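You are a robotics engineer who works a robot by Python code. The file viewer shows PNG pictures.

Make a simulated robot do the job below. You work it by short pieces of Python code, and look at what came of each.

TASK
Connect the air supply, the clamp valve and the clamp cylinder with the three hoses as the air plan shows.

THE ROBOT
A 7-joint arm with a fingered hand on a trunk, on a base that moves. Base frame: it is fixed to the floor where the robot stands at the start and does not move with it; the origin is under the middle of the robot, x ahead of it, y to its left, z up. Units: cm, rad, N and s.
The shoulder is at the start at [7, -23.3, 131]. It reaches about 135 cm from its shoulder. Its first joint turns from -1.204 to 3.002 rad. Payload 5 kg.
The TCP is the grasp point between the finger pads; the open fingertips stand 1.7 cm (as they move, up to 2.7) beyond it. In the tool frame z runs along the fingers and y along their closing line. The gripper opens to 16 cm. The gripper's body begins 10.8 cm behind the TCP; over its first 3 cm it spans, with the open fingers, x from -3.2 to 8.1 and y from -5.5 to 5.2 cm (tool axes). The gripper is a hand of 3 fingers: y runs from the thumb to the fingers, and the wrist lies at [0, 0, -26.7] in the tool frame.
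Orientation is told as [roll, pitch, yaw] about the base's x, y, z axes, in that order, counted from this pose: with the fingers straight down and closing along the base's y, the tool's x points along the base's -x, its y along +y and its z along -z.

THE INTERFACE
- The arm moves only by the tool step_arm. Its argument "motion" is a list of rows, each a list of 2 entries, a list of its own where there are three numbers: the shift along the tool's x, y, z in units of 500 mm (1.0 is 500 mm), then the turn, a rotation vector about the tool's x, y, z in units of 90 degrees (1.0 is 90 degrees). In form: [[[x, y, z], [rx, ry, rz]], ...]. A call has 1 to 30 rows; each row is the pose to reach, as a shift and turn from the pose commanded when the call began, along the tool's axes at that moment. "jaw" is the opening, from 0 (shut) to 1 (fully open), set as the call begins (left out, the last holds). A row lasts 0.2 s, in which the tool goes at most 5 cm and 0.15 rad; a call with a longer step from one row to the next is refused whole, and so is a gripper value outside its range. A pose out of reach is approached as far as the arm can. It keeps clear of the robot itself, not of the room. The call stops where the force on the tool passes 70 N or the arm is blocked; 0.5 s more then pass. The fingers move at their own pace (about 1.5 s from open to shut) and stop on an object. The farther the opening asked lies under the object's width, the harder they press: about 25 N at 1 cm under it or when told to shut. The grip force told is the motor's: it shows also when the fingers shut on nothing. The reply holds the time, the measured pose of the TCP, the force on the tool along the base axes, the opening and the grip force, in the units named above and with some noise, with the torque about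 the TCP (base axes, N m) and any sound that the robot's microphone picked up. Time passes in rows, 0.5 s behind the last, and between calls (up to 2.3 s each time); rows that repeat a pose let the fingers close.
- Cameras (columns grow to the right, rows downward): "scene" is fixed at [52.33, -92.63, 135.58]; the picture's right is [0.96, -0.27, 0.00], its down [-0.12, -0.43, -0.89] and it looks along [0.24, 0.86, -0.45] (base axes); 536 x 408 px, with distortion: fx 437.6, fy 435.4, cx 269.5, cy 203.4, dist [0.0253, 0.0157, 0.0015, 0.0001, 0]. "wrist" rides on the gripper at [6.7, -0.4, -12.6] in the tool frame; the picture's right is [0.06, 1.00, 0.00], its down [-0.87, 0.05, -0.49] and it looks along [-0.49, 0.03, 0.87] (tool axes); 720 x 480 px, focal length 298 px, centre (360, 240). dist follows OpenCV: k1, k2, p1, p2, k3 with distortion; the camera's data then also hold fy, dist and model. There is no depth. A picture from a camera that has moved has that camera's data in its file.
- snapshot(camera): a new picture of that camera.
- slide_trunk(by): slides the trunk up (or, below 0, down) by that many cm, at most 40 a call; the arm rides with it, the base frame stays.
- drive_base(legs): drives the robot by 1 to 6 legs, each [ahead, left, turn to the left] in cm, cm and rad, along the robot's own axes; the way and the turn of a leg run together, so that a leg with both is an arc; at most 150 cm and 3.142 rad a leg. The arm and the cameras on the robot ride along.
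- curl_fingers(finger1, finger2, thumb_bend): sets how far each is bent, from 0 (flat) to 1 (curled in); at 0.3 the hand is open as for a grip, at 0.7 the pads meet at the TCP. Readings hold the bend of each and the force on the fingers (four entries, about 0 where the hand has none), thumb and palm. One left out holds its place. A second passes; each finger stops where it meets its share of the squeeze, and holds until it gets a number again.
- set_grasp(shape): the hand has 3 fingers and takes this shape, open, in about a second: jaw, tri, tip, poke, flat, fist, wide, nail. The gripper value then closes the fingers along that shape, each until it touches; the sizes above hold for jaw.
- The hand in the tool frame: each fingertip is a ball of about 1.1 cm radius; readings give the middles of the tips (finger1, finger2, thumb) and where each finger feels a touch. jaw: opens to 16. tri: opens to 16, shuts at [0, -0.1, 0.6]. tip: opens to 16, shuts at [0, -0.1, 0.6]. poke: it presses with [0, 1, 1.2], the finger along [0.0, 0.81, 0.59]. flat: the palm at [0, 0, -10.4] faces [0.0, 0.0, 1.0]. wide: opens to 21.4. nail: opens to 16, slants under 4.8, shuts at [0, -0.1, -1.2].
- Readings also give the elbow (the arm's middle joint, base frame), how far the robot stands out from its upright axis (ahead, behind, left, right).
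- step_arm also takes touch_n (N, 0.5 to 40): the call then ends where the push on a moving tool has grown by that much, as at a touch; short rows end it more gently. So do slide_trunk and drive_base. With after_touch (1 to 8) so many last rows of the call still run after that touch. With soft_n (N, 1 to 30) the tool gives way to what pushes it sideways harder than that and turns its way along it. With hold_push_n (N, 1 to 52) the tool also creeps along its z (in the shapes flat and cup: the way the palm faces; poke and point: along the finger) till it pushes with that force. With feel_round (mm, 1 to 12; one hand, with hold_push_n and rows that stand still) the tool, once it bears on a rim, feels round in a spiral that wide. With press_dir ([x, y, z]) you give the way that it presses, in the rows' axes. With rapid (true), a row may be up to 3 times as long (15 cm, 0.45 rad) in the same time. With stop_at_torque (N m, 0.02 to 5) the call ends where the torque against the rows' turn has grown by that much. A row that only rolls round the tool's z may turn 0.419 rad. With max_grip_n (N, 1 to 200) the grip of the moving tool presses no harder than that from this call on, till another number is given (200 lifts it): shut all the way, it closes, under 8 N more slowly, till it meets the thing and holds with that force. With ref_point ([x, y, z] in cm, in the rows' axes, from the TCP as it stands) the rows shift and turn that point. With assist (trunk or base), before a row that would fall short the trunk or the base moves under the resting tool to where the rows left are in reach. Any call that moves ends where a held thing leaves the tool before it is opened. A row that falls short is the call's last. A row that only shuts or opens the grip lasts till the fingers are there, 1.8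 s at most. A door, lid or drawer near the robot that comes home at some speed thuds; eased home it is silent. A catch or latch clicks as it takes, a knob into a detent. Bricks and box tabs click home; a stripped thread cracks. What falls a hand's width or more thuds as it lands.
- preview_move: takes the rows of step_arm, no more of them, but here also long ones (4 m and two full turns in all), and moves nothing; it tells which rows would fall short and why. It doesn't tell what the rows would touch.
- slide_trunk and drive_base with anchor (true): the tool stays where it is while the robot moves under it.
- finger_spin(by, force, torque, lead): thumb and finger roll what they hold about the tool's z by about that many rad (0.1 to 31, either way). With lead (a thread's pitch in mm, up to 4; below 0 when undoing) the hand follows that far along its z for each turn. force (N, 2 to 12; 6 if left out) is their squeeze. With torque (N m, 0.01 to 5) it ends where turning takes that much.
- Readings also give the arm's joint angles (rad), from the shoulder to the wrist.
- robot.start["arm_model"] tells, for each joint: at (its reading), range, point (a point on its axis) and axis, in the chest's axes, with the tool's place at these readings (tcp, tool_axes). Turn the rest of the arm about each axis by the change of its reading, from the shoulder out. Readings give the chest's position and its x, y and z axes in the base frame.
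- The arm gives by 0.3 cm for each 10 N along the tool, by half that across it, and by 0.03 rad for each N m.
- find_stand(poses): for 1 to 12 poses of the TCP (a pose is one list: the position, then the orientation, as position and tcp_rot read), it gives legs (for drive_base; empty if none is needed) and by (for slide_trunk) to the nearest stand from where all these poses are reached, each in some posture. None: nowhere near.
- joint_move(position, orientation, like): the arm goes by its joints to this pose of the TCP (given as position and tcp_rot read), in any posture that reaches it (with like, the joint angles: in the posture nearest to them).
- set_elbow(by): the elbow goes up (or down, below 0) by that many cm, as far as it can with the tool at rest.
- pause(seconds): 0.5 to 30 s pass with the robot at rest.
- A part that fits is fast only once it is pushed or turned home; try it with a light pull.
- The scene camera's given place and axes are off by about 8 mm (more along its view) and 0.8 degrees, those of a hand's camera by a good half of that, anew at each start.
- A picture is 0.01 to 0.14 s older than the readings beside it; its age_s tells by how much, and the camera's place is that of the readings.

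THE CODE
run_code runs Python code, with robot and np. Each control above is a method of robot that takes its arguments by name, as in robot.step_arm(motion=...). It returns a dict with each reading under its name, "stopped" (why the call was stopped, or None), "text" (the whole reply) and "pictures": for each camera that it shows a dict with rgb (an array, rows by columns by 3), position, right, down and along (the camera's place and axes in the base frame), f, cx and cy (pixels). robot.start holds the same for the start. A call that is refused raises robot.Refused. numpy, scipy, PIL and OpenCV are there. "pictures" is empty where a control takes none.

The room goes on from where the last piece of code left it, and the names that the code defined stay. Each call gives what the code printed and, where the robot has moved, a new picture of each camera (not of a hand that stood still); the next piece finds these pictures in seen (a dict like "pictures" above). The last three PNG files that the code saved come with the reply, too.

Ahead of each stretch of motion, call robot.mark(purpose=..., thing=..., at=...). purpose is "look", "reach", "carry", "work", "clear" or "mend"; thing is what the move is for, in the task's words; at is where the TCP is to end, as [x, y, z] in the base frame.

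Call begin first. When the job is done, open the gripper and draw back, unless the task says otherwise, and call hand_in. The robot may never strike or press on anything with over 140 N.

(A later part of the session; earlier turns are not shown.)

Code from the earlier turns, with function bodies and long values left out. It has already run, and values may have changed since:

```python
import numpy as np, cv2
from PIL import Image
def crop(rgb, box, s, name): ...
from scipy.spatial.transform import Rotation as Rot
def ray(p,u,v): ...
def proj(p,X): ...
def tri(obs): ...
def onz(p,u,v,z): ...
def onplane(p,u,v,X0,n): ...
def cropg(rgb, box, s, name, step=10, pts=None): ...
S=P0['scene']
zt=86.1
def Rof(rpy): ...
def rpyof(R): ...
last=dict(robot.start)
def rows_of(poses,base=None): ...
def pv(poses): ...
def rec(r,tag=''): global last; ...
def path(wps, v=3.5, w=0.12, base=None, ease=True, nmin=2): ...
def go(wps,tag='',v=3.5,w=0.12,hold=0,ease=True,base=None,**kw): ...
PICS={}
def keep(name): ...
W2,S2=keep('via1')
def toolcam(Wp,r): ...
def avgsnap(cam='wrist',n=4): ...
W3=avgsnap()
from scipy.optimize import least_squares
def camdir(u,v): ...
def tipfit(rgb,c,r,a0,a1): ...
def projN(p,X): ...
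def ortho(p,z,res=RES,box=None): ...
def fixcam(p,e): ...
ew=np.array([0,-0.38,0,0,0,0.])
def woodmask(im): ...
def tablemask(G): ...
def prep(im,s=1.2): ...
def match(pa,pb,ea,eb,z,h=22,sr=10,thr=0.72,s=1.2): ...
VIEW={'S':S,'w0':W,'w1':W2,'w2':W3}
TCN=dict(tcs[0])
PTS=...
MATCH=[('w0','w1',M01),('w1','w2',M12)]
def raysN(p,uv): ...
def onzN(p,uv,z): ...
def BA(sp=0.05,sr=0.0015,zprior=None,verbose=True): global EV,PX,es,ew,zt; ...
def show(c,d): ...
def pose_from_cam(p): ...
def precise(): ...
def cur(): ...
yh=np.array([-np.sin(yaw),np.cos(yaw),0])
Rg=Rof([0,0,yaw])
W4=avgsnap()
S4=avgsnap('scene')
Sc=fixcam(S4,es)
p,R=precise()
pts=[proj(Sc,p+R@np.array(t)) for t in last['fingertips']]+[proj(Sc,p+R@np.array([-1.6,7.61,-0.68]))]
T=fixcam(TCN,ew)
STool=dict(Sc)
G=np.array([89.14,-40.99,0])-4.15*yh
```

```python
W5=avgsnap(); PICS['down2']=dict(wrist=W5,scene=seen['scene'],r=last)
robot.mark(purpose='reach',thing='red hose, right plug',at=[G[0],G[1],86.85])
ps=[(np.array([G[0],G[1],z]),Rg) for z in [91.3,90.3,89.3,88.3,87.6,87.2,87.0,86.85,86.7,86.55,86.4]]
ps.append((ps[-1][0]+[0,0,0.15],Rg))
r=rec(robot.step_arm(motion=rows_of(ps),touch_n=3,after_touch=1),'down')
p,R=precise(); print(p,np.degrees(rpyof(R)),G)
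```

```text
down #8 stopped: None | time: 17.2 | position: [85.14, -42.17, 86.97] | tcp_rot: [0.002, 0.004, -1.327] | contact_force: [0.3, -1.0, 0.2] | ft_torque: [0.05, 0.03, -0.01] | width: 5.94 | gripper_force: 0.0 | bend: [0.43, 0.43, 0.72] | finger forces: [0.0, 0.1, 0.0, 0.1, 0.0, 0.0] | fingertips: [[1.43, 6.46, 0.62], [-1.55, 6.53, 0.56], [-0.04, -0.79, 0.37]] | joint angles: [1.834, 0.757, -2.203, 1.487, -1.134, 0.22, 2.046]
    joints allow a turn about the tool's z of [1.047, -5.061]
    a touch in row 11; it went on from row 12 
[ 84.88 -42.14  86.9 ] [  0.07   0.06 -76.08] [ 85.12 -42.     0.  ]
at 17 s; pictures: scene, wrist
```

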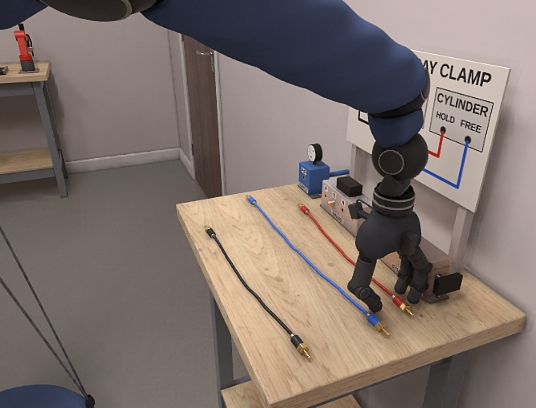

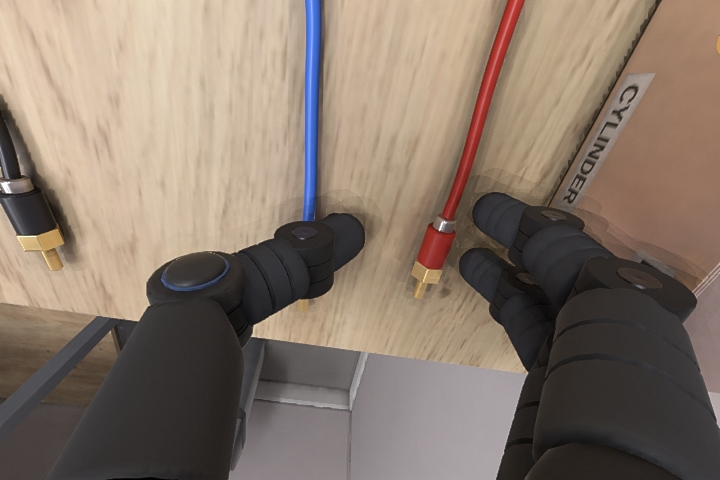

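```python
W6=avgsnap(); PICS['down3']=dict(wrist=W6,scene=seen['scene'],r=last)
VIEW.update(w3=W4,w4=W5,w5=W6)
def addmatch(a,b,**kw):
    M=match(VIEW[a],VIEW[b],ew,ew,zt,**kw)
    if len(M)>=4: MATCH.append((a,b,M)); print(a,b,len(M),np.median(M[:,4:],0),M[:,4:].std(0))
    else: print(a,b,'few')
for a,b in [('w2','w3'),('w2','w4'),('w2','w5'),('w4','w5'),('w1','w3')]: addmatch(a,b)
C=BA(sp=0.1)
for k,n in [('w0','start'),('w1','via1'),('w2','hoverRR'),('w3','down1'),('w4','down2'),('w5','down3')]:
    print(k,pose_from_cam(VIEW[k])[0],pose_from_cam(fixcam(VIEW[k],EV[k]))[0],PICS[n]['r']['position'])
cropg(W6['rgb'],(390,170,530,320),7,'a.png',10)
```

```text
w2 w3 40 [-0.11 -0.04] [0.01 0.05]
w2 w4 40 [0.02 0.02] [0.01 0.03]
w2 w5 24 [-0.16  0.  ] [0.03 0.06]
w4 w5 24 [-0.18 -0.04] [0.03 0.06]
w1 w3 39 [-0.14 -0.04] [0.01 0.03]
cost 78.93991857224289 ew [ 0.03 -0.44  0.15] [ 0.03 -0.07 -0.06] sd [0.04 0.03 0.06] [0.1  0.09 0.1 ]
es [-0.04  0.28 -0.5 ] [-0.43 -0.44  0.14] zt 85.04401375101504 0.08885500248999988
w0 [-0.01  0.01  0.04] [-0.01  0.02  0.01]
w1 [ 0.01 -0.04 -0.04] [-0.01  0.    0.04]
w2 [-0.07 -0.03  0.07] [ 0.   -0.05  0.02]
w3 [ 0.05 -0.01 -0.  ] [ 0.01  0.03 -0.01]
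w4 [-0.08  0.   -0.  ] [-0.   -0.01 -0.05]
w5 [ 0.15  0.04 -0.09] [-0.    0.02 -0.01]
corner [55.14  8.86 85.06] [0.1  0.16 0.28] [[-0.1, 0.0], [-0.0, 0.0]]
AIR [88.27  6.16 89.73] [0.2  0.16 0.24] [[-0.2, 0.2], [-0.0, 0.2]]
supc1 [88.04  9.17 92.88] [0.21 0.15 0.23] [[0.0, -0.0], [0.0, -0.0]]
supc2 [88.69  3.28 92.98] [0.2  0.17 0.22] [[0.4, -0.4], [0.0, -0.3]]
B [ 90.94 -17.75  89.8 ] [0.21 0.09 0.27] [[-0.2, 0.2], [-0.0, 0.1]]
A [ 90.45 -13.84  89.86] [0.22 0.08 0.29] [[-0.2, 0.1], [-0.0, 0.1]]
valveTR [ 91.44 -19.58  92.91] [0.21 0.09 0.25] [[0.1, -0.1], [0.0, -0.0]]
HOLD [ 92.47 -31.2   89.94] [0.21 0.12 0.43] [[0.2, -0.1], [-0.0, -0.0]]
FREE [ 93.43 -38.96  89.83] [0.19 0.1  0.35] [[-0.1, 0.1], [0.0, 0.0]]
bktipR [ 70.03 -49.18  85.86] [0.16 0.16 0.24] [[-0.0, -0.0], [0.0, 0.0]]
rdtipR [ 89.53 -45.05  85.97] [0.11 0.16 0.33] [[0.1, -0.0], [-0.0, -0.0]]
[[0.6, 1.4], [1.7, -0.2], [-1.2, -1.4], [0.7, 1.6], [1.6, -0.1], [-1.2, -1.3], [-1.0, -0.5], [-1.1, -0.4], [0.1, 1.0]]
w0 [ 62.46  30.06 116.36] [ 62.49  30.06 116.33] [62.47, 30.11, 116.28]
w1 [ 75.74 -13.07 106.17] [ 75.69 -13.07 106.18] [75.73, -13.08, 106.29]
w2 [ 86.06 -41.93  96.06] [ 85.98 -41.96  95.99] [86.02, -41.94, 96.02]
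w3 [ 86.16 -41.66  92.02] [ 86.21 -41.63  92.01] [86.22, -41.72, 92.07]
w4 [ 85.2  -42.05  91.94] [ 85.12 -42.07  91.94] [85.26, -42.05, 92.04]
w5 [ 84.88 -42.14  86.9 ] [ 85.03 -42.09  87.  ] [85.14, -42.17, 86.97]
at 17 s; pictures: a.png
```

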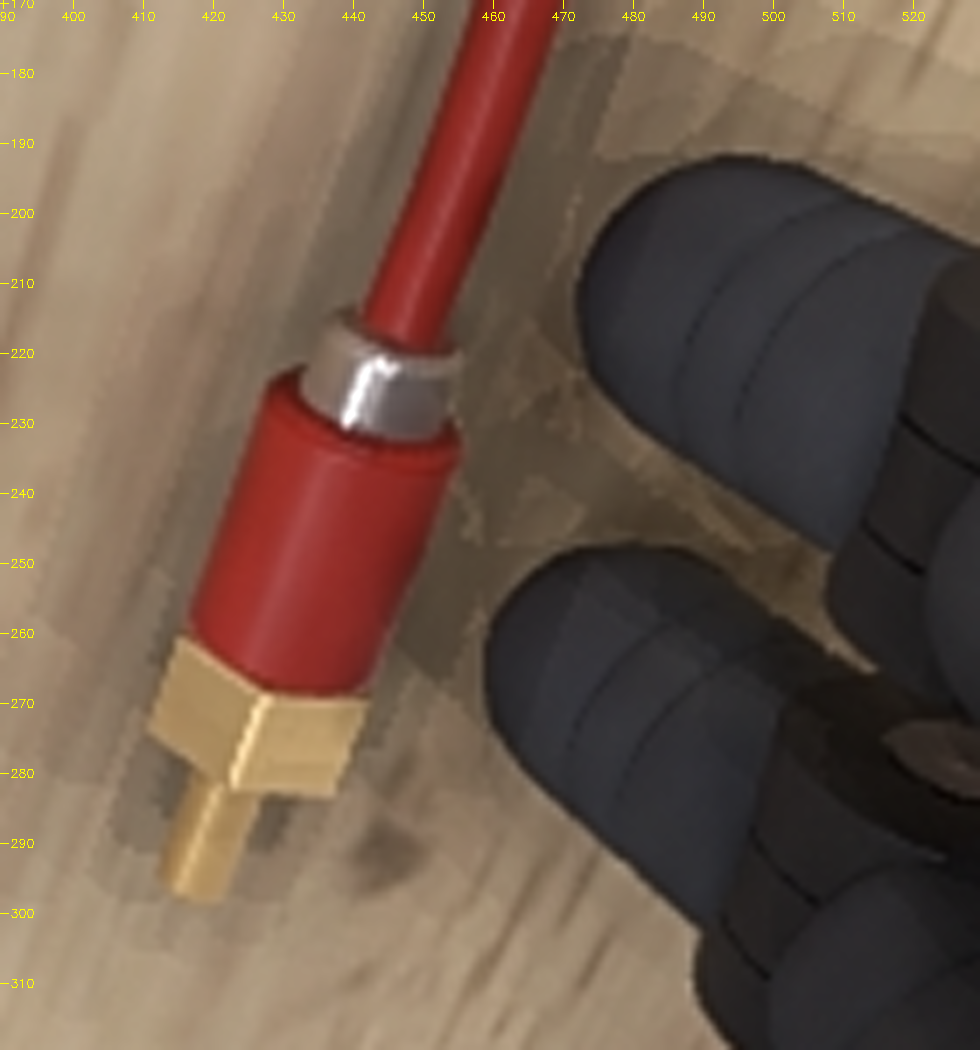

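```python
T=fixcam(TCN,ew)
DIM=dict(Rh=0.98,Lh=0.9,rs=0.72,Ls=2.9,rf=0.55,Lf=3.5,rn=0.28,Ln=1.6)
def frame(az,el):
    e=np.array([np.cos(el)*np.cos(az),np.cos(el)*np.sin(az),np.sin(el)]); a=np.array([-np.sin(az),np.cos(az),0]); return e,a,np.cross(e,a)
def circ(c,F,az,el,s,r,n=60,ph=0):
    e,a,b=frame(az,el); t=ph+np.linspace(0,2*np.pi,n+1)
    return projN(c,F-s*e+r*(np.outer(np.cos(t),a)+np.outer(np.sin(t),b)))
def sil(c,F,az,el,s0,s1,r):
    e,a,b=frame(az,el); v=c['position']-F; v=v-(v@e)*e; D=np.linalg.norm(v); v/=D; w=np.cross(e,v); cs=r/D; sn=np.sqrt(1-cs*cs)
    return [projN(c,np.array([F-s*e+r*(cs*v+sg*sn*w) for s in (s0,s1)])) for sg in (1,-1)]
def pdist(q,L):
    A=L[:-1];B=L[1:];d=B-A;t=np.clip(((q-A)*d).sum(1)/(d*d).sum(1),0,1); 
    ds=np.linalg.norm(A+t[:,None]*d-q,axis=1); i=ds.argmin(); return ds[i]*np.sign(d[i,0]*(q-A[i])[1]-d[i,1]*(q-A[i])[0])
def ldist(q,L):
    d=L[1]-L[0]; return (d[0]*(q-L[0])[1]-d[1]*(q-L[0])[0])/np.linalg.norm(d)
def plugres(c,F,az,el,ph,D,ob):
    R=[]
    for key,s0,s1,r_ in (('sl',D['Lh'],D['Ls'],D['rs']),('ni',-D['Ln'],0,D['rn']),('fe',D['Ls'],D['Lf'],D['rf'])):
        Ls=sil(c,F,az,el,s0,s1,r_)
        for q in ob.get(key,[]): R.append(min((ldist(np.array(q),L) for L in Ls),key=abs))
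    for key,s,r_ in (('c_tip',-D['Ln'],D['rn']),('c_sr',D['Ls'],D['rs']),('c_sf',D['Lh'],D['rs']),('c_fr',D['Lf'],D['rf']),('c_ff',D['Ls'],D['rf'])):
        for q in ob.get(key,[]): R.append(pdist(np.array(q),circ(c,F,az,el,s,r_)))
    for key,s in (('hr',D['Lh']),('hf',0)):
        V=circ(c,F,az,el,s,D['Rh'],6,ph)[:6]
        for q in ob.get(key,[]):
            d=V-np.array(q); R+=list(d[np.linalg.norm(d,axis=1).argmin()])
    return np.array(R)
def drawplug(c,F,az,el,ph,D,box,s,name,extra=None,rgb=None):
    x0,y0,x1,y1=box; rgb=c['rgb'] if rgb is None else rgb
    im=cv2.resize(rgb[y0:y1,x0:x1],None,fx=s,fy=s,interpolation=cv2.INTER_CUBIC).copy()
    def pl(L,col=(0,255,0)): cv2.polylines(im,[np.round((np.array(L)-[x0-.5,y0-.5])*s).astype(np.int32)],False,col,1)
    for s0,s1,r_ in ((D['Lh'],D['Ls'],D['rs']),(-D['Ln'],0,D['rn']),(D['Ls'],D['Lf'],D['rf'])):
        for L in sil(c,F,az,el,s0,s1,r_): pl(L)
        pl(circ(c,F,az,el,s0,r_));pl(circ(c,F,az,el,s1,r_))
    for s_ in (0,D['Lh']): pl(circ(c,F,az,el,s_,D['Rh'],6,ph),(0,255,255))
    for L in extra or []: pl(L,(255,0,255))
    for x in range((x0+9)//10*10,x1,10):
        X=int((x-x0+0.5)*s); cv2.line(im,(X,0),(X,8),(255,255,0),1); cv2.putText(im,str(x),(X-12,20),0,0.4,(255,255,0),1)
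    for y in range((y0+9)//10*10,y1,10):
        Y=int((y-y0+0.5)*s); cv2.line(im,(0,Y),(8,Y),(255,255,0),1); cv2.putText(im,str(y),(10,Y+4),0,0.4,(255,255,0),1)
    Image.fromarray(im).save(name)
ob5=dict(hr=[(426.7,269),(415.2,260.5),(442.4,269.3)],hf=[(422.3,281.7),(410.5,273),(437.4,283)],sl=[(426,229),(417.3,256),(454.3,238),(443.5,265)],ni=[(415.8,283),(413.2,292),(425.6,286),(422.6,295)],c_tip=[(417,298.6)],c_sr=[(440,234.3),(448,235.6)],c_ff=[(443,232)],c_fr=[(444,222.5)],fe=[(433.5,221),(454.7,224)])
ob2=dict(hr=[(394.3,198.3),(386.7,194.7)],hf=[(391.7,209.3),(384.3,205.5)],sl=[(392.3,172),(387.8,193),(410.7,175),(407.3,190)],ni=[(389,213),(387.5,221),(395.5,213),(393.6,221)],c_tip=[(390.3,223.8)],c_sr=[(402,174)])
keys=list(DIM)
def f(x):
    D=dict(zip(keys,x[6:])); return np.r_[plugres(C['w5'],x[:3],x[3],x[4],x[5],D,ob5),plugres(C['w2'],x[:3],x[3],x[4],x[5],D,ob2),x[4]/0.02]
s=least_squares(f,np.r_[89.4,-43.55,85.92,np.radians(-83),0,np.radians(80),[DIM[k] for k in keys]],loss='soft_l1',f_scale=0.5)
x=s.x; print(x[:3],np.degrees(x[3:6]),dict(zip(keys,np.round(x[6:],3))),np.std(s.fun))
drawplug(C['w5'],x[:3],x[3],x[4],x[5],dict(zip(keys,x[6:])),(390,200,480,310),9,'a.png')
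drawplug(C['w2'],x[:3],x[3],x[4],x[5],dict(zip(keys,x[6:])),(370,150,430,235),11,'b.png')
p5,R5=pose_from_cam(fixcam(W6,EV['w5'])); e,_,_=frame(x[3],x[4])
print('face in tool',R5.T@(x[:3]-p5),R5.T@e)
for t in last['fingertips']: print('s',(x[:3]-(p5+R5@t))@e)
```

```text
[ 89.41 -43.64  85.76] [-83.39  -0.03  50.07] {'Rh': np.float64(0.855), 'Lh': np.float64(0.88), 'rs': np.float64(0.732), 'Ls': np.float64(2.903), 'rf': np.float64(0.508), 'Lf': np.float64(3.442), 'rn': np.float64(0.271), 'Ln': np.float64(1.558)} 0.3299933189478811
face in tool [-2.57  3.87  1.24] [-0.99 -0.13 -0.  ]
s 4.294141894237496
s 1.347335916932795
s 1.9116287586452496
at 17 s; pictures: a.png, b.png
```

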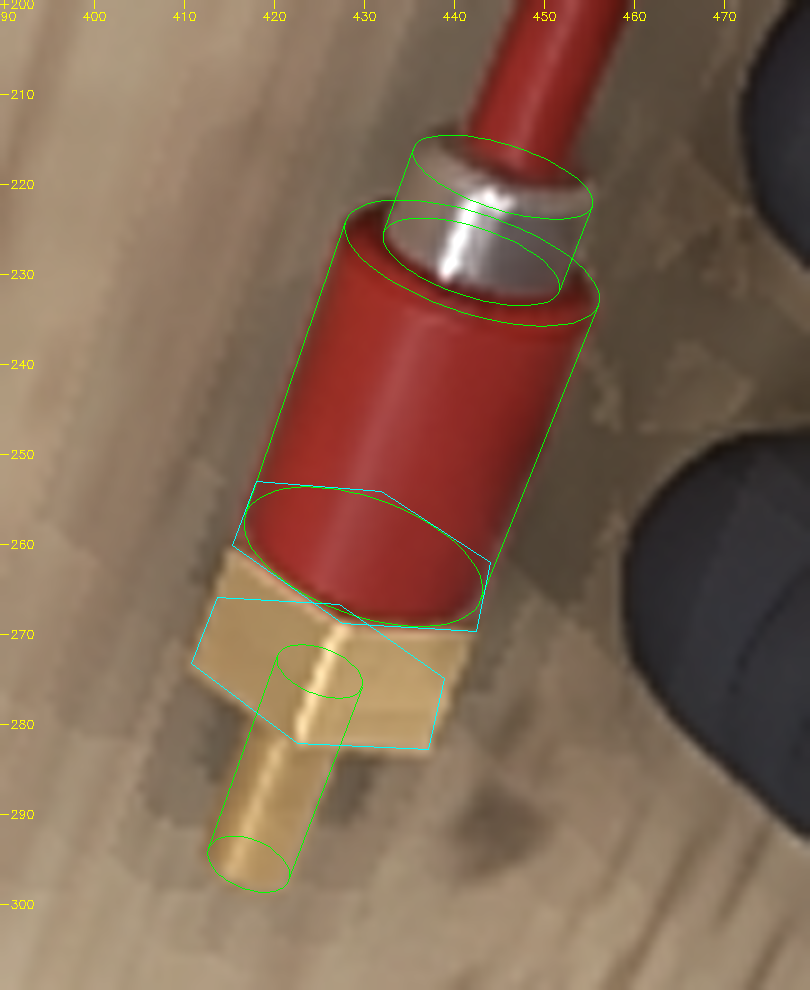

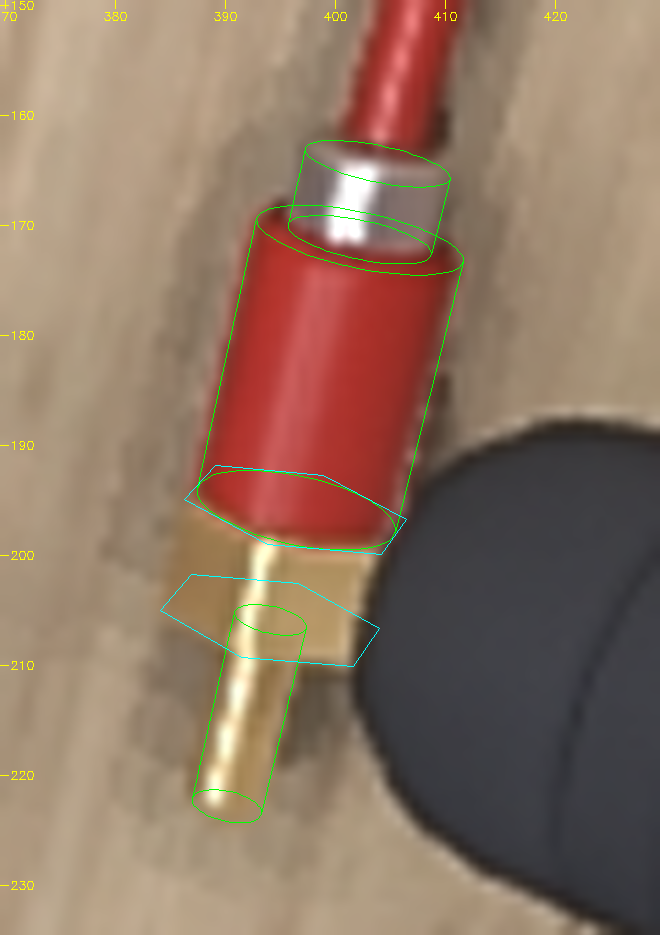

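```python
DIM=dict(Rh=0.855,Lh=0.88,rs=0.725,Ls=2.9,rf=0.52,Lf=3.45,rn=0.275,Ln=1.57)
CMD=[np.array([85.05,-42.1,86.98]),Rof([0,0,np.radians(-76.05)])]
def cur(): return CMD[0].copy(),CMD[1].copy()
def run(ps,tag='',**kw):
    global CMD
    r=rec(robot.step_arm(motion=rows_of(ps),**kw),tag)
    CMD=[np.array(ps[-1][0],float),np.array(ps[-1][1])]
    pc,Rc=precise(); pm=(pc+np.array(r['position']))/2
    Rm=Rot.from_matrix([Rc,Rof(r['tcp_rot'])]).mean().as_matrix()
    print('   cmd',CMD[0],np.degrees(rpyof(CMD[1])),'meas',pm,np.degrees(rpyof(Rm)))
    if r['stopped'] or any(('touch in row' in k) for k in r) or kw.get('hold_push_n') or kw.get('soft_n'):
        CMD=[pm,Rm]; print('   CMD reset to measured')
    return r
def go(wps,tag='',v=3.5,w=0.12,hold=0,ease=True,**kw):
    ps=path(wps,v,w,ease=ease); ps+=[ps[-1]]*hold
    assert len(ps)<=30,len(ps)
    return run(ps,tag,**kw)
robot.mark(purpose='reach',thing='red hose, right plug',at=[85.05,-42.1,86.8])
p,R=cur()
r=run([(p+[0,0,-0.18],R)]*7,'close',jaw=0)
```

```text
close #9 stopped: None | time: 19.1 | position: [85.04, -41.99, 86.89] | tcp_rot: [0.002, 0.004, -1.327] | contact_force: [-1.6, 0.2, 1.6] | ft_torque: [0.03, 0.0, 0.02] | width: 2.35 | gripper_force: 0.0 | bend: [0.54, 0.54, 0.7] | finger forces: [0.0, 0.1, 0.0, 0.0, 2.5, 0.0] | fingertips: [[1.49, 4.13, 0.58], [-1.58, 4.2, 0.61], [-0.07, -0.36, 0.46]] | joint angles: [1.833, 0.756, -2.203, 1.485, -1.134, 0.22, 2.046]
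    mean force [-0.84, 0.01, 2.52]
    touch [None, None, [-0.24, -0.63, 1.89]]
    joints allow a turn about the tool's z of [1.047, -5.061]
   cmd [ 85.05 -42.1   86.8 ] [  0.     0.   -76.05] meas [ 84.98 -42.01  86.88] [  0.12   0.16 -76.  ]
at 19 s; pictures: scene, wrist
```

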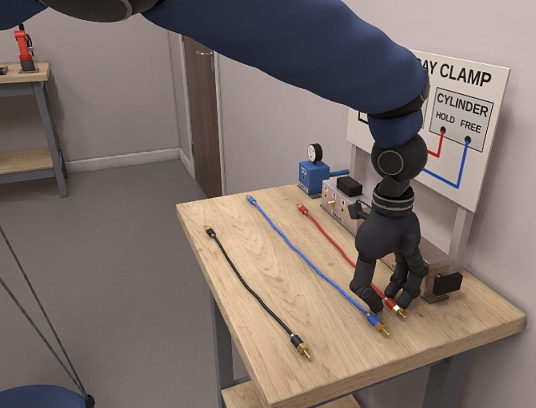

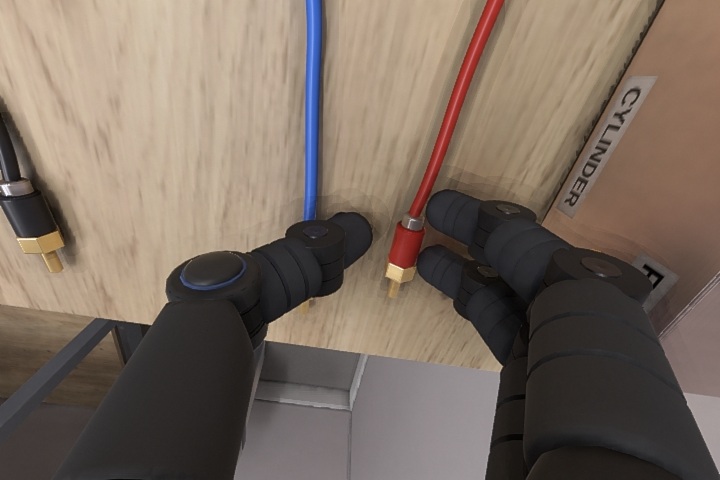

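```python
print(last['text'])
s1=robot.snapshot(camera='wrist'); print(s1['text'])
cropg(s1['pictures']['wrist']['rgb'],(280,170,530,320),4,'a.png',20)
```

```text
time: 19.1
position: [85.04, -41.99, 86.89]
tcp_rot: [0.002, 0.004, -1.327]
contact_force: [-1.6, 0.2, 1.6]
mean force: [-0.84, 0.01, 2.52]
ft_torque: [0.03, 0.0, 0.02]
width: 2.35
gripper_force: 0.0
shape: tip
bend: [0.54, 0.54, 0.7]
finger forces: [0.0, 0.1, 0.0, 0.0, 2.5, 0.0]
fingertips: [[1.49, 4.13, 0.58], [-1.58, 4.2, 0.61], [-0.07, -0.36, 0.46]]
touch: [-, -, [-0.24, -0.63, 1.89]]
joint angles: [1.833, 0.756, -2.203, 1.485, -1.134, 0.22, 2.046]
elbow: [48.99, -59.68, 139.99]
joints allow a turn about the tool's z of: [1.047, -5.061]
trunk travel left (down, up): [-70.0, 24.0]
robot x, y, heading: [0.0, -0.04, 0.002]
stands out: [93.8, 28.0, 28.0, 70.3]
chest position: [0.62, -0.59, 130.88]
chest axes: [[1.0, 0.0, -0.0047], [0.0, 1.0, 0.0046], [0.0047, -0.0046, 1.0]]
taken
at 21 s; pictures: a.png
```

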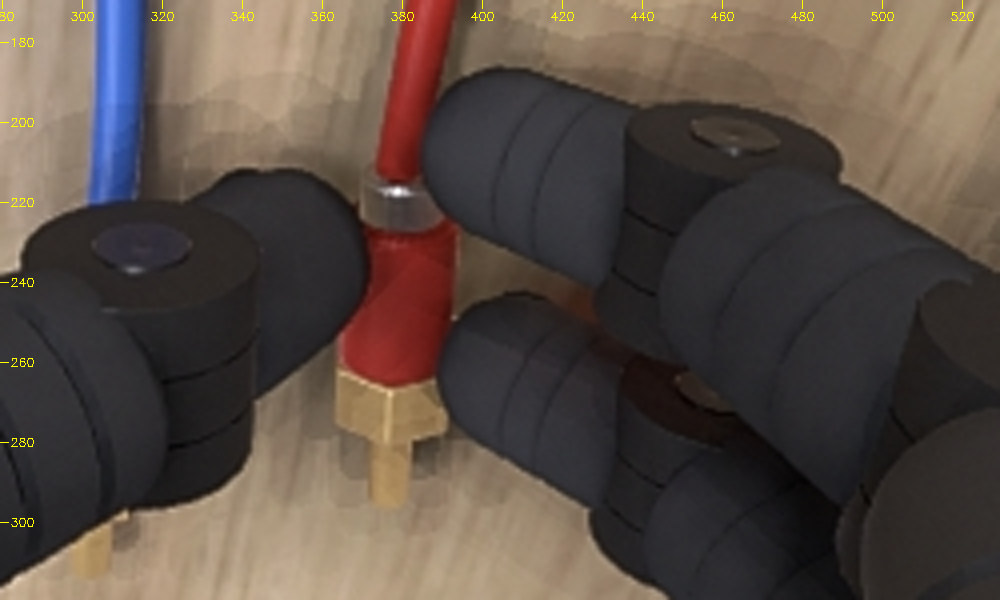

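```python
W7=avgsnap(); PICS['grip1']=dict(wrist=W7,r=last)
robot.mark(purpose='carry',thing='red hose, right plug to HOLD',at=[85.5,-33,91])
p,R=cur()
r=go([(p+[0,0.1,1.5],R),((84.8,-40.3,90.8),[0,0,np.radians(-62)])],'lift',v=1.5,w=0.1)
```

```text
lift #10 stopped: None | time: 24.2 | position: [84.74, -40.3, 91.02] | tcp_rot: [0.003, 0.0, -1.078] | contact_force: [-0.4, -0.5, 0.4] | ft_torque: [0.02, 0.02, -0.01] | width: 0.61 | gripper_force: 4.9 | bend: [0.64, 0.62, 0.7] | finger forces: [1.3, 2.1, 0.0, 0.0, 5.0, 0.0] | fingertips: [[1.49, 2.16, 0.73], [-1.49, 2.69, 0.77], [-0.06, -0.46, 0.51]] | joint angles: [1.897, 0.74, -2.22, 1.527, -1.154, 0.25, 1.841]
    touch [[0.95, 1.5, 0.95], [-1.57, 1.85, 0.95], [0.0, 0.42, 0.93]]
    joints allow a turn about the tool's z of [1.222, -4.887]
   cmd [ 84.8 -40.3  90.8] [  0.   0. -62.] meas [ 84.78 -40.21  90.91] [  0.13  -0.01 -61.8 ]
at 24 s; pictures: scene, wrist
```

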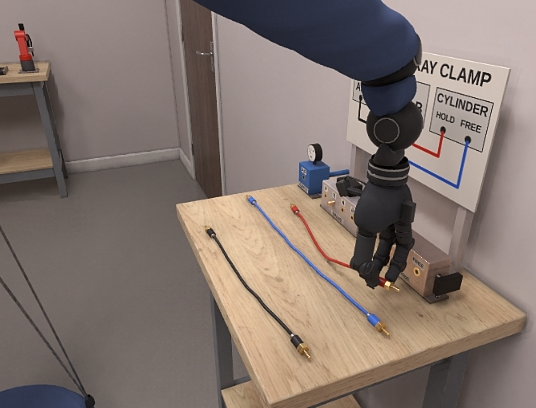

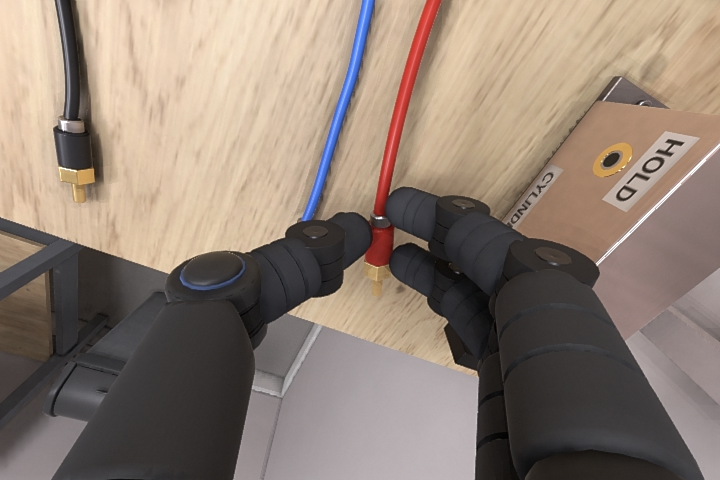

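```python
W8=avgsnap(); S8=avgsnap('scene'); PICS['lift1']=dict(wrist=W8,scene=S8,r=last)
cropg(W8['rgb'],(345,195,415,305),10,'a.png',10)
cropg(W8['rgb'],(570,120,660,200),10,'b.png',10)
cropg(S8['rgb'],(280,190,430,310),7,'c.png',10)
```

```text
at 24 s; pictures: a.png, b.png, c.png
```

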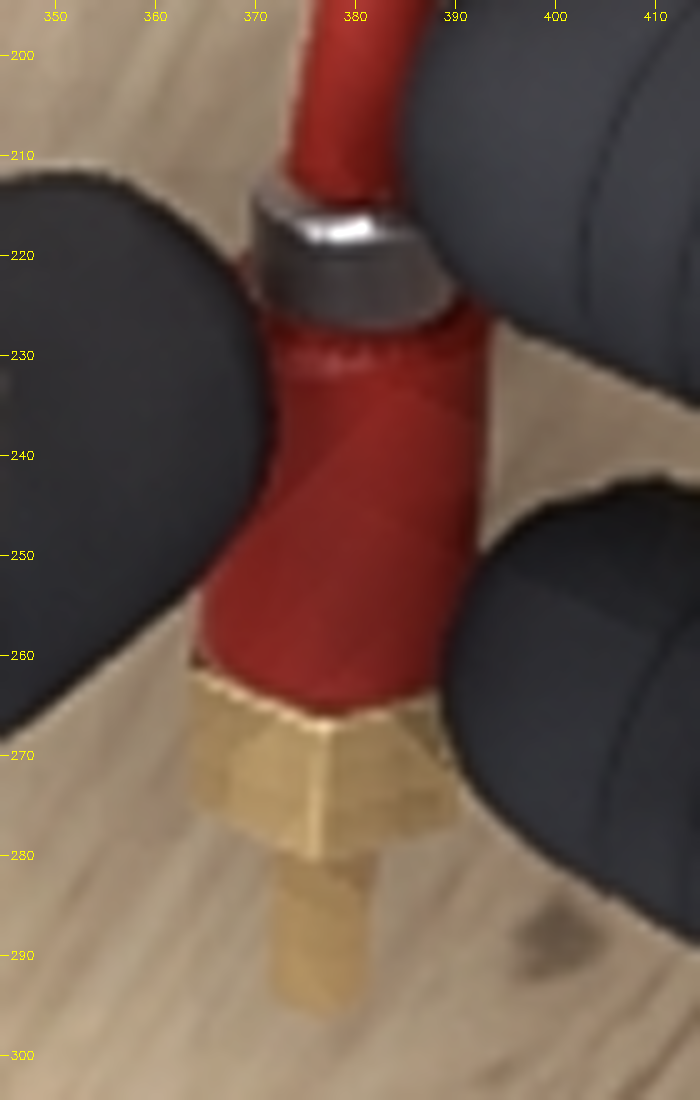

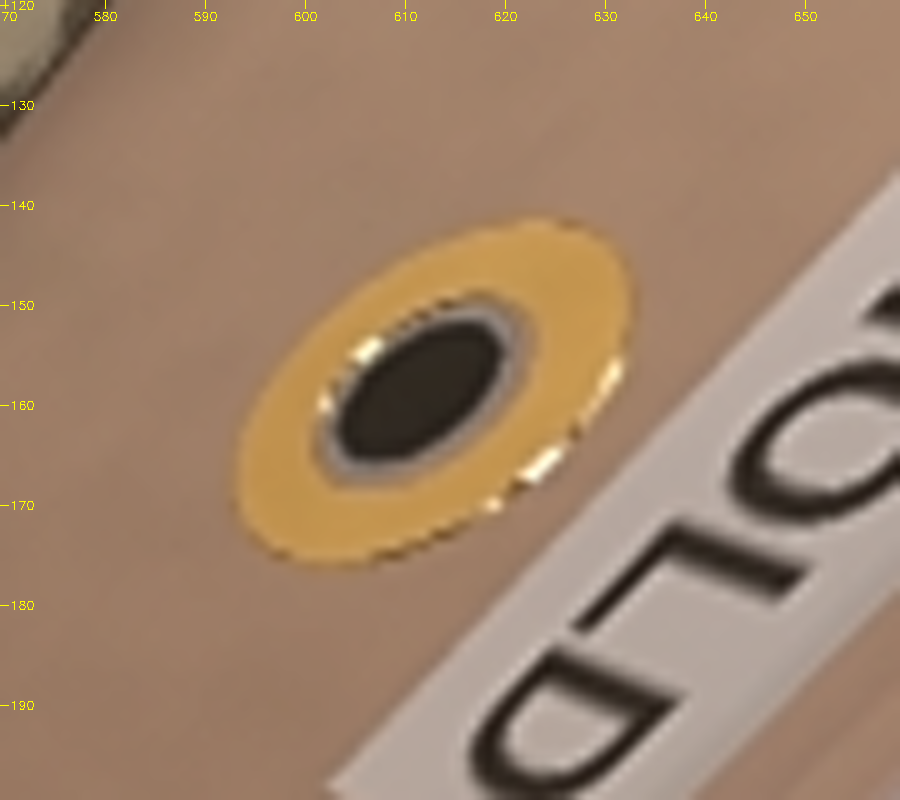

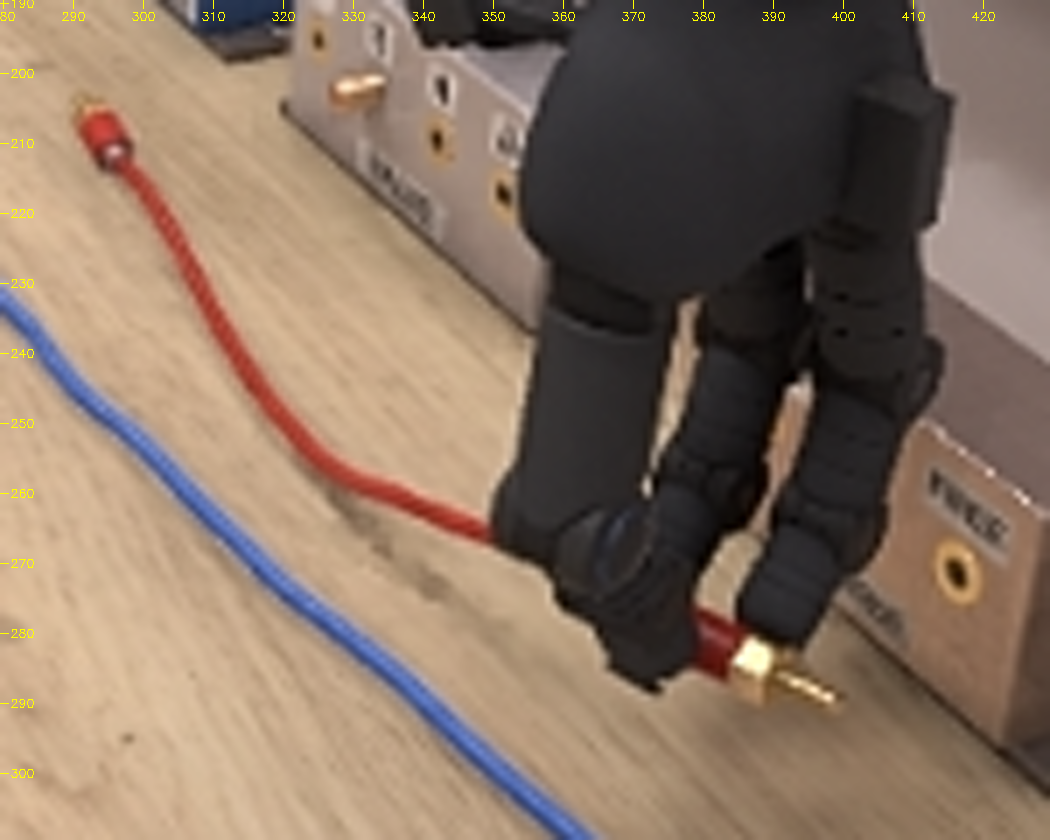

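```python
def hole(rgb,c,rad=12):
    # centre of the dark hole near pixel c
    x0,y0=max(0,int(c[0])-rad),max(0,int(c[1])-rad); im=rgb[y0:y0+2*rad+1,x0:x0+2*rad+1].astype(np.float32)
    k=8; g=cv2.resize(im[...,0],None,fx=k,fy=k,interpolation=cv2.INTER_LINEAR)
    cy,cx=int((c[1]-y0+.5)*k),int((c[0]-x0+.5)*k)
    lo=g[max(0,cy-12):cy+12,max(0,cx-12):cx+12].min(); m=(g<lo+0.45*(np.percentile(g,70)-lo)).astype(np.uint8)
    m=cv2.morphologyEx(m,cv2.MORPH_OPEN,np.ones((9,9),np.uint8))
    n,lab,st,cen=cv2.connectedComponentsWithStats(m); i=1+np.argmin(np.linalg.norm(cen[1:]-[cx,cy],axis=1))
    return tuple((cen[i]+.5)/k-.5+[x0,y0])
VIEW['w6']=W8
for a,b in [('w2','w6'),('w4','w6')]: addmatch(a,b)
PTS['HOLD'].update(w2=hole(W3['rgb'],(539,35)),w3=hole(W4['rgb'],(584,42),16),w4=hole(W5['rgb'],(615,39),16),w6=hole(W8['rgb'],(611.5,158.5),14))
PTS['FREE'].update(w2=hole(W3['rgb'],(483.7,181.5)))
print(PTS['HOLD'],PTS['FREE'])
C=BA(sp=0.08)
T=fixcam(TCN,ew)
def fitplug(ob,Wp,x0=(-2.6,0.7,1.1,np.pi+0.13,0,0),prior=None,name='a.png',extra=None,extrares=None):
    Tc=dict(fixcam(TCN,ew)); Tc['rgb']=Wp['rgb']
    best=None
    for ph in np.radians([0,15,30,45]):
        def f(x):
            R=plugres(Tc,x[:3],x[3],x[4],x[5],DIM,ob)/0.4
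            e,_,_=frame(x[3],x[4])
            if prior: R=np.r_[R,((x[:3]-2.2*e)[2]-prior[0])/prior[1],x[4]/prior[2]]
            if extrares: R=np.r_[R,extrares(x[:3],e)]
            return R
        s=least_squares(f,np.r_[x0[:5],ph],loss='soft_l1',f_scale=1.5)
        if best is None or s.cost<best.cost: best=s
    x=best.x; sd=np.sqrt(np.diag(np.linalg.pinv(best.jac.T@best.jac))); e,_,_=frame(x[3],x[4])
    print('face',x[:3],'tip',x[:3]+DIM['Ln']*e,'yaw',round(np.degrees(x[3]-np.pi),1),'el(down+)',round(np.degrees(x[4]),1),'sd',sd[:3],np.degrees(sd[3:5]),'cost',round(best.cost,1))
    u,v=proj(Tc,x[:3]); u,v=int(u),int(v)
    drawplug(Tc,x[:3],x[3],x[4],x[5],DIM,(u-40,v-75,u+40,v+40),9,name,extra)
    return x[:3],e,x
ob8=dict(hr=[(377,266.3),(363.2,260.3)],hf=[(376,280),(363.2,273.7),(390.8,276.3)],sl=[(393.6,228),(393,240),(392.4,248),(364.6,255)],ni=[(371.6,282),(371.6,292),(382,282),(381.2,292)],c_tip=[(376.5,296.3)],c_sr=[(378,230.7)],c_ff=[(379,227.5)],c_fr=[(379,217)],fe=[(369.7,216),(369.8,221)])
F,e,x=fitplug(ob8,W8,prior=(1.1,0.15,0.1))
p6,R6=pose_from_cam(fixcam(W8,EV['w6'])); print('tip in scene',proj(fixcam(S,es),p6+R6@(F+DIM['Ln']*e)),'seen (399,289.5)')
```

```text
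w2 w6 33 [0.05 0.12] [0.02 0.05]
w4 w6 34 [0.02 0.09] [0.01 0.04]
{'S': (388.8, 248.5), 'w2': (np.float64(538.9919142143253), np.float64(34.91221312233944)), 'w3': (np.float64(583.4365082176254), np.float64(42.48378317748182)), 'w4': (np.float64(613.8525241763646), np.float64(39.70619570562203)), 'w6': (np.float64(611.497145025689), np.float64(158.72105908453995))} {'S': (416.3, 271.3), 'w2': (np.float64(483.4900700934579), np.float64(181.48553738317756))}
cost 96.25772162823738 ew [ 0.03 -0.44  0.14] [ 0.03 -0.06 -0.07] sd [0.03 0.03 0.06] [0.09 0.08 0.09]
es [-0.08  0.31 -0.73] [-0.46 -0.39  0.3 ] zt 85.02017507421878 0.08049521935516772
w0 [-0.    0.01  0.03] [-0.01  0.03  0.01]
w1 [ 0.01 -0.04 -0.01] [-0.    0.01  0.04]
w2 [-0.05 -0.04  0.09] [ 0.01 -0.05  0.03]
w3 [ 0.06 -0.03  0.01] [ 0.    0.05 -0.01]
w4 [-0.06 -0.01  0.01] [-0.   -0.   -0.04]
w5 [ 0.17  0.03 -0.07] [-0.    0.02 -0.  ]
w6 [-0.05  0.06 -0.08] [-0.   -0.04 -0.03]
corner [55.14  8.86 85.03] [0.09 0.16 0.27] [[-0.1, 0.0], [-0.0, 0.0]]
AIR [88.36  6.12 89.63] [0.16 0.13 0.19] [[-0.2, 0.2], [-0.0, 0.2]]
supc1 [88.13  9.13 92.78] [0.16 0.12 0.18] [[0.0, -0.0], [0.0, -0.0]]
supc2 [88.78  3.23 92.88] [0.16 0.13 0.17] [[0.4, -0.4], [0.0, -0.3]]
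B [ 91.05 -17.76  89.64] [0.14 0.08 0.18] [[-0.1, 0.1], [-0.0, 0.1]]
A [ 90.56 -13.83  89.7 ] [0.15 0.08 0.19] [[-0.1, 0.1], [-0.0, 0.1]]
valveTR [ 91.55 -19.6   92.77] [0.14 0.08 0.16] [[0.1, -0.1], [0.0, -0.1]]
HOLD [ 92.6  -31.13  89.65] [0.1  0.06 0.15] [[0.1, 0.1], [0.0, 0.0], [-0.1, -0.1], [0.1, -0.1], [-0.1, 0.2]]
FREE [ 93.53 -39.    89.62] [0.11 0.07 0.19] [[-0.1, 0.1], [0.0, 0.0]]
bktipR [ 69.98 -49.25  85.72] [0.12 0.12 0.18] [[-0.1, -0.0], [0.0, 0.0]]
rdtipR [ 89.59 -45.12  85.77] [0.08 0.1  0.19] [[0.2, -0.1], [-0.1, -0.1]]
[[0.6, 1.4], [1.7, -0.2], [-1.2, -1.4], [0.7, 1.6], [1.6, -0.1], [-1.2, -1.3], [-1.0, -0.5], [-1.2, -0.4], [0.1, 1.0]]
face [-2.42  1.19  1.12] tip [-3.99  1.27  1.12] yaw -3.0 el(down+) 0.1 sd [0.06 0.01 0.08] [0.23 0.72] cost 5.4
tip in scene [399.2  290.48] seen (399,289.5)
at 24 s; pictures: a.png
```

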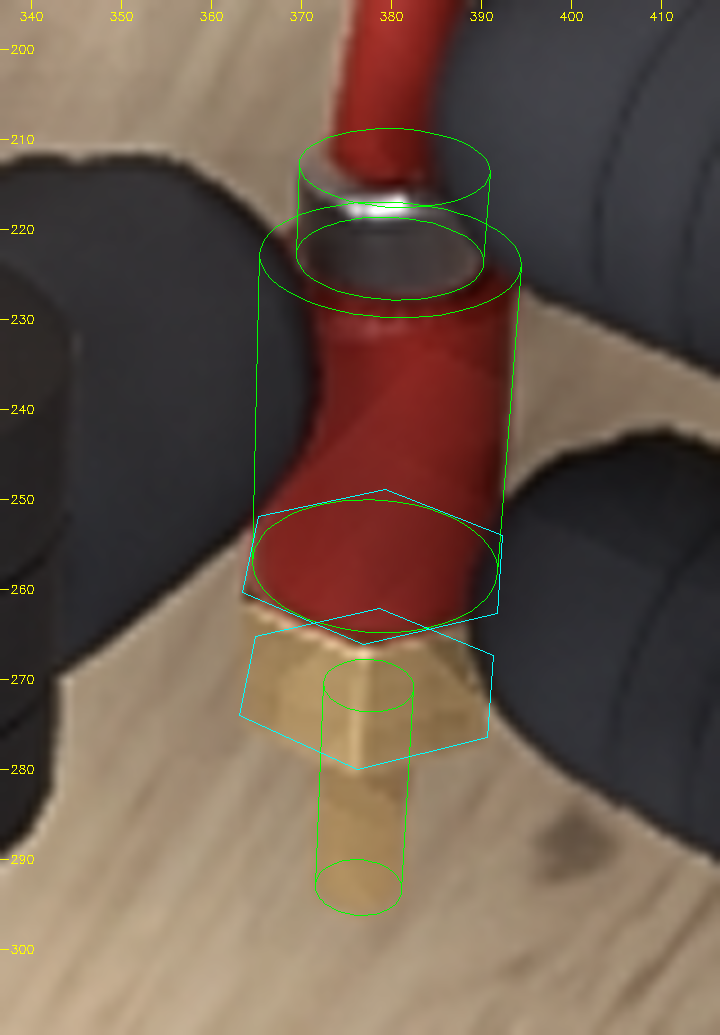

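```python
HEAD=np.radians(6.8); AX=np.array([np.cos(HEAD),np.sin(HEAD),0]); LAT=np.array([-np.sin(HEAD),np.cos(HEAD),0])
def aim(port,F,e,gap,roll=0):
    # hand pose that puts the plug's tip 'gap' before the port, on its axis
    R1=Rof([0,0,HEAD]); a=R1@e; v=np.cross(a,AX); Rr=Rot.from_rotvec(v/max(np.linalg.norm(v),1e-9)*np.arctan2(np.linalg.norm(v),a@AX)).as_matrix()@R1
    Rr=Rot.from_rotvec(AX*roll).as_matrix()@Rr
    return np.array(port)-gap*AX-Rr@(F+DIM['Ln']*e),Rr
pt,Rt=aim(PX['HOLD'],F,e,1.5); print(pt,np.degrees(rpyof(Rt)))
robot.mark(purpose='carry',thing='red hose, right plug to HOLD',at=list(map(float,pt)))
r=go([((85.0,-35.5,90.9),[0,0,np.radians(-25)]),(pt,Rt)],'preHOLD',v=2,w=0.11,jaw=0,max_grip_n=200)
```

```text
[ 87.22 -32.85  90.77] [ 0.   -0.05  3.84]
preHOLD #11 stopped: None | time: 27.3 | position: [87.08, -32.69, 90.76] | tcp_rot: [-0.004, -0.003, 0.075] | contact_force: [0.1, -0.2, 0.6] | ft_torque: [-0.04, 0.01, -0.03] | width: 0.61 | gripper_force: 4.9 | bend: [0.64, 0.62, 0.7] | finger forces: [1.2, 2.0, 0.0, 0.0, 5.0, 0.1] | fingertips: [[1.49, 2.16, 0.73], [-1.49, 2.69, 0.77], [-0.06, -0.46, 0.51]] | joint angles: [1.878, 0.627, -2.203, 1.497, -1.143, 0.269, 0.775]
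    touch [[1.0, 1.51, 0.89], [-1.57, 1.9, 0.92], [-0.03, 0.42, 0.93]]
    joints allow a turn about the tool's z of [2.269, -3.84]
   cmd [ 87.22 -32.85  90.77] [ 0.   -0.05  3.84] meas [ 87.1  -32.65  90.7 ] [-0.27 -0.13  4.32]
at 27 s; pictures: scene, wrist
```

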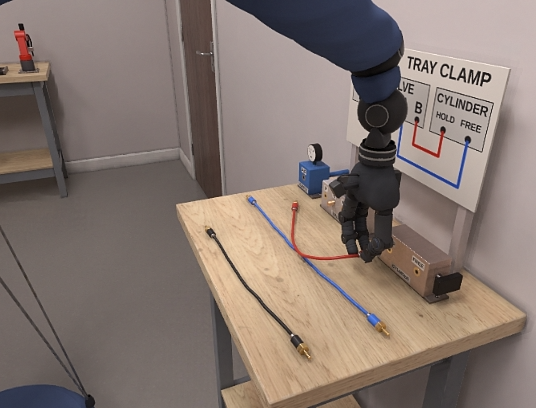

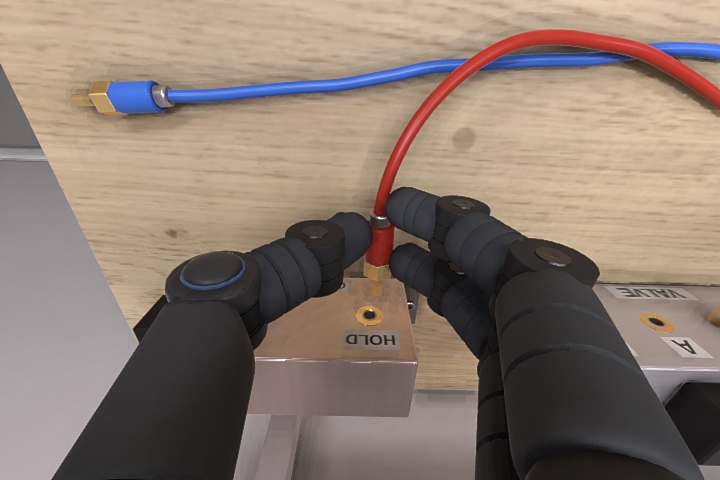

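```python
W9=avgsnap(); PICS['preHOLD']=dict(wrist=W9,scene=avgsnap('scene'),r=last)
VIEW['w7']=W9
for a,b in [('w2','w7'),('w1','w7'),('w6','w7')]: addmatch(a,b)
PTS['HOLD']['w7']=hole(W9['rgb'],(369.5,315),9); PTS['A']['w7']=hole(W9['rgb'],(657,322),12)
PTS['A']['w1']=hole(W2['rgb'],(345,280.7),6); PTS['B']['w1']=hole(W2['rgb'],(312.3,282),6)
print(PTS['HOLD']['w7'],PTS['A'])
C=BA(sp=0.08)
p7,R7=pose_from_cam(fixcam(W9,EV['w7'])); print(p7,np.degrees(rpyof(R7)))
T=dict(fixcam(TCN,ew)); T['rgb']=W9['rgb']
Pt=R7.T@(PX['HOLD']-p7); tip=F+DIM['Ln']*e; d=R7@(Pt-tip); print('port in tool',Pt,'tip',tip,'d axial,lat,z',d@AX,d@LAT,d[2])
drawplug(T,F,x[3],x[4],x[5],DIM,(335,200,415,335),8,'a.png',[projN(T,np.array([tip,tip+3*e]))])
```

```text
w2 w7 6 [ 0.01 -0.06] [0.01 0.02]
w1 w7 8 [ 0.02 -0.01] [0.01 0.05]
w6 w7 few
(np.float64(369.0742499535575), np.float64(314.62382732676946)) {'S': (342, 209.3), 'w1': (np.float64(345.14596273291926), np.float64(280.97496118012424)), 'w7': (np.float64(655.9920407098122), np.float64(321.5226890512642))}
cost 99.9659362677608 ew [ 0.03 -0.45  0.15] [ 0.02 -0.04 -0.06] sd [0.03 0.03 0.05] [0.09 0.07 0.08]
es [-0.12  0.24 -0.83] [-0.54 -0.34  0.36] zt 85.00398884937692 0.07476932202666212
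w0 [-0.    0.01  0.03] [-0.01  0.02 -0.01]
w1 [ 0.01 -0.03  0.  ] [-0.   -0.01  0.01]
w2 [-0.04 -0.03  0.09] [ 0.01 -0.04  0.05]
w3 [ 0.08 -0.03  0.03] [ 0.    0.05 -0.01]
w4 [-0.05 -0.01  0.03] [-0.01 -0.01 -0.03]
w5 [ 0.19  0.03 -0.06] [-0.01  0.02  0.  ]
w6 [-0.04  0.06 -0.06] [-0.01 -0.04 -0.04]
w7 [ 0.03 -0.02 -0.08] [0.01 0.06 0.04]
corner [55.15  8.84 84.99] [0.09 0.15 0.27] [[-0.2, 0.0], [-0.0, 0.1]]
AIR [88.43  6.08 89.55] [0.14 0.12 0.16] [[-0.2, 0.2], [-0.0, 0.2]]
supc1 [88.21  9.1  92.7 ] [0.15 0.11 0.16] [[-0.0, 0.0], [-0.0, 0.0]]
supc2 [88.85  3.19 92.81] [0.14 0.12 0.15] [[0.4, -0.4], [0.0, -0.3]]
B [ 91.14 -17.76  89.56] [0.12 0.07 0.15] [[-0.1, 0.1], [-0.0, 0.1]]
A [ 90.7  -13.81  89.56] [0.07 0.08 0.09] [[0.1, 0.2], [-0.0, -0.0], [0.0, 0.0]]
valveTR [ 91.62 -19.61  92.69] [0.12 0.07 0.14] [[0.1, -0.1], [0.0, -0.1]]
HOLD [ 92.67 -31.12  89.56] [0.08 0.05 0.11] [[-0.0, -0.0], [0.1, 0.1], [-0.1, -0.1], [0.0, -0.0], [-0.2, 0.1], [0.3, 0.3]]
FREE [ 93.6  -39.02  89.53] [0.1  0.06 0.17] [[-0.1, 0.1], [0.0, 0.0]]
bktipR [ 69.97 -49.28  85.66] [0.11 0.12 0.17] [[-0.1, -0.0], [0.0, 0.0]]
rdtipR [ 89.64 -45.16  85.68] [0.08 0.09 0.17] [[0.2, -0.0], [-0.1, -0.1]]
[[0.5, 1.4], [1.6, -0.2], [-1.3, -1.4], [0.6, 1.6], [1.5, -0.1], [-1.3, -1.3], [-1.2, -0.5], [-1.3, -0.4], [-0.1, 1.0]]
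[ 87.06 -32.56  90.69] [-0.23 -0.08  4.34]
port in tool [-5.7   1.01  1.13] tip [-3.99  1.27  1.12] d axial,lat,z 1.69663486834909 -0.33095734688958145 -0.008342509854703486
at 27 s; pictures: a.png
```

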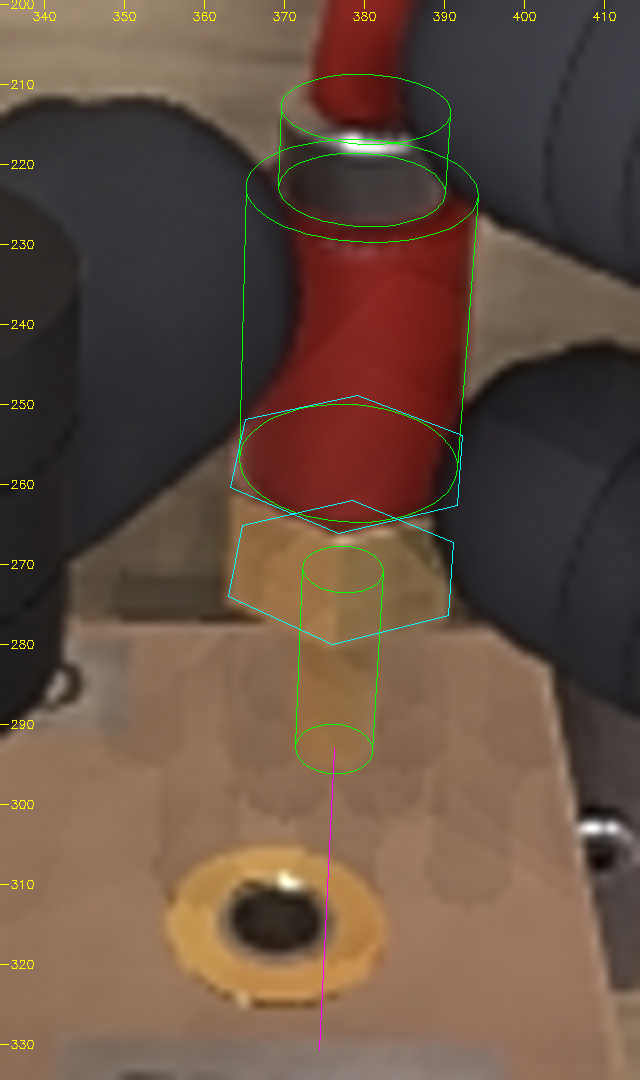

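```python
robot.mark(purpose='work',thing='red hose, right plug into HOLD',at=list(map(float,CMD[0]+3.2*AX)))
p,R=cur(); p1=p+1.45*AX-0.33*LAT
r=run([(p+0.5*AX-0.2*LAT,R),(p+1.1*AX-0.33*LAT,R),(p1,R)],'mouth')
W10=avgsnap(); T['rgb']=W10['rgb']
h=hole(W10['rgb'],(376,298),9); print(h)
drawplug(T,F,x[3],x[4],x[5],DIM,(335,200,415,335),8,'a.png',[projN(T,np.array([tip,tip+3*e]))])
cropg(W10['rgb'],(350,260,405,320),16,'b.png',10)
```

```text
mouth #12 stopped: None | time: 28.2 | position: [88.71, -33.03, 90.69] | tcp_rot: [-0.005, 0.001, 0.072] | contact_force: [0.2, -0.7, -1.4] | ft_torque: [-0.01, 0.0, -0.03] | width: 0.61 | gripper_force: 5.3 | bend: [0.64, 0.62, 0.7] | finger forces: [1.2, 1.9, 0.0, 0.0, 5.1, 0.1] | fingertips: [[1.49, 2.16, 0.73], [-1.49, 2.69, 0.77], [-0.06, -0.46, 0.51]] | joint angles: [1.878, 0.602, -2.22, 1.449, -1.133, 0.295, 0.757]
    touch [[0.99, 1.45, 0.92], [-1.59, 1.91, 0.89], [-0.05, 0.44, 0.84]]
    joints allow a turn about the tool's z of [2.269, -3.84]
   cmd [ 88.7  -33.    90.77] [ 0.   -0.05  3.84] meas [ 88.63 -33.    90.72] [-0.26  0.03  4.18]
(np.float64(379.40127928483355), np.float64(296.2568588162762))
at 28 s; pictures: scene, wrist, a.png, b.png
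```

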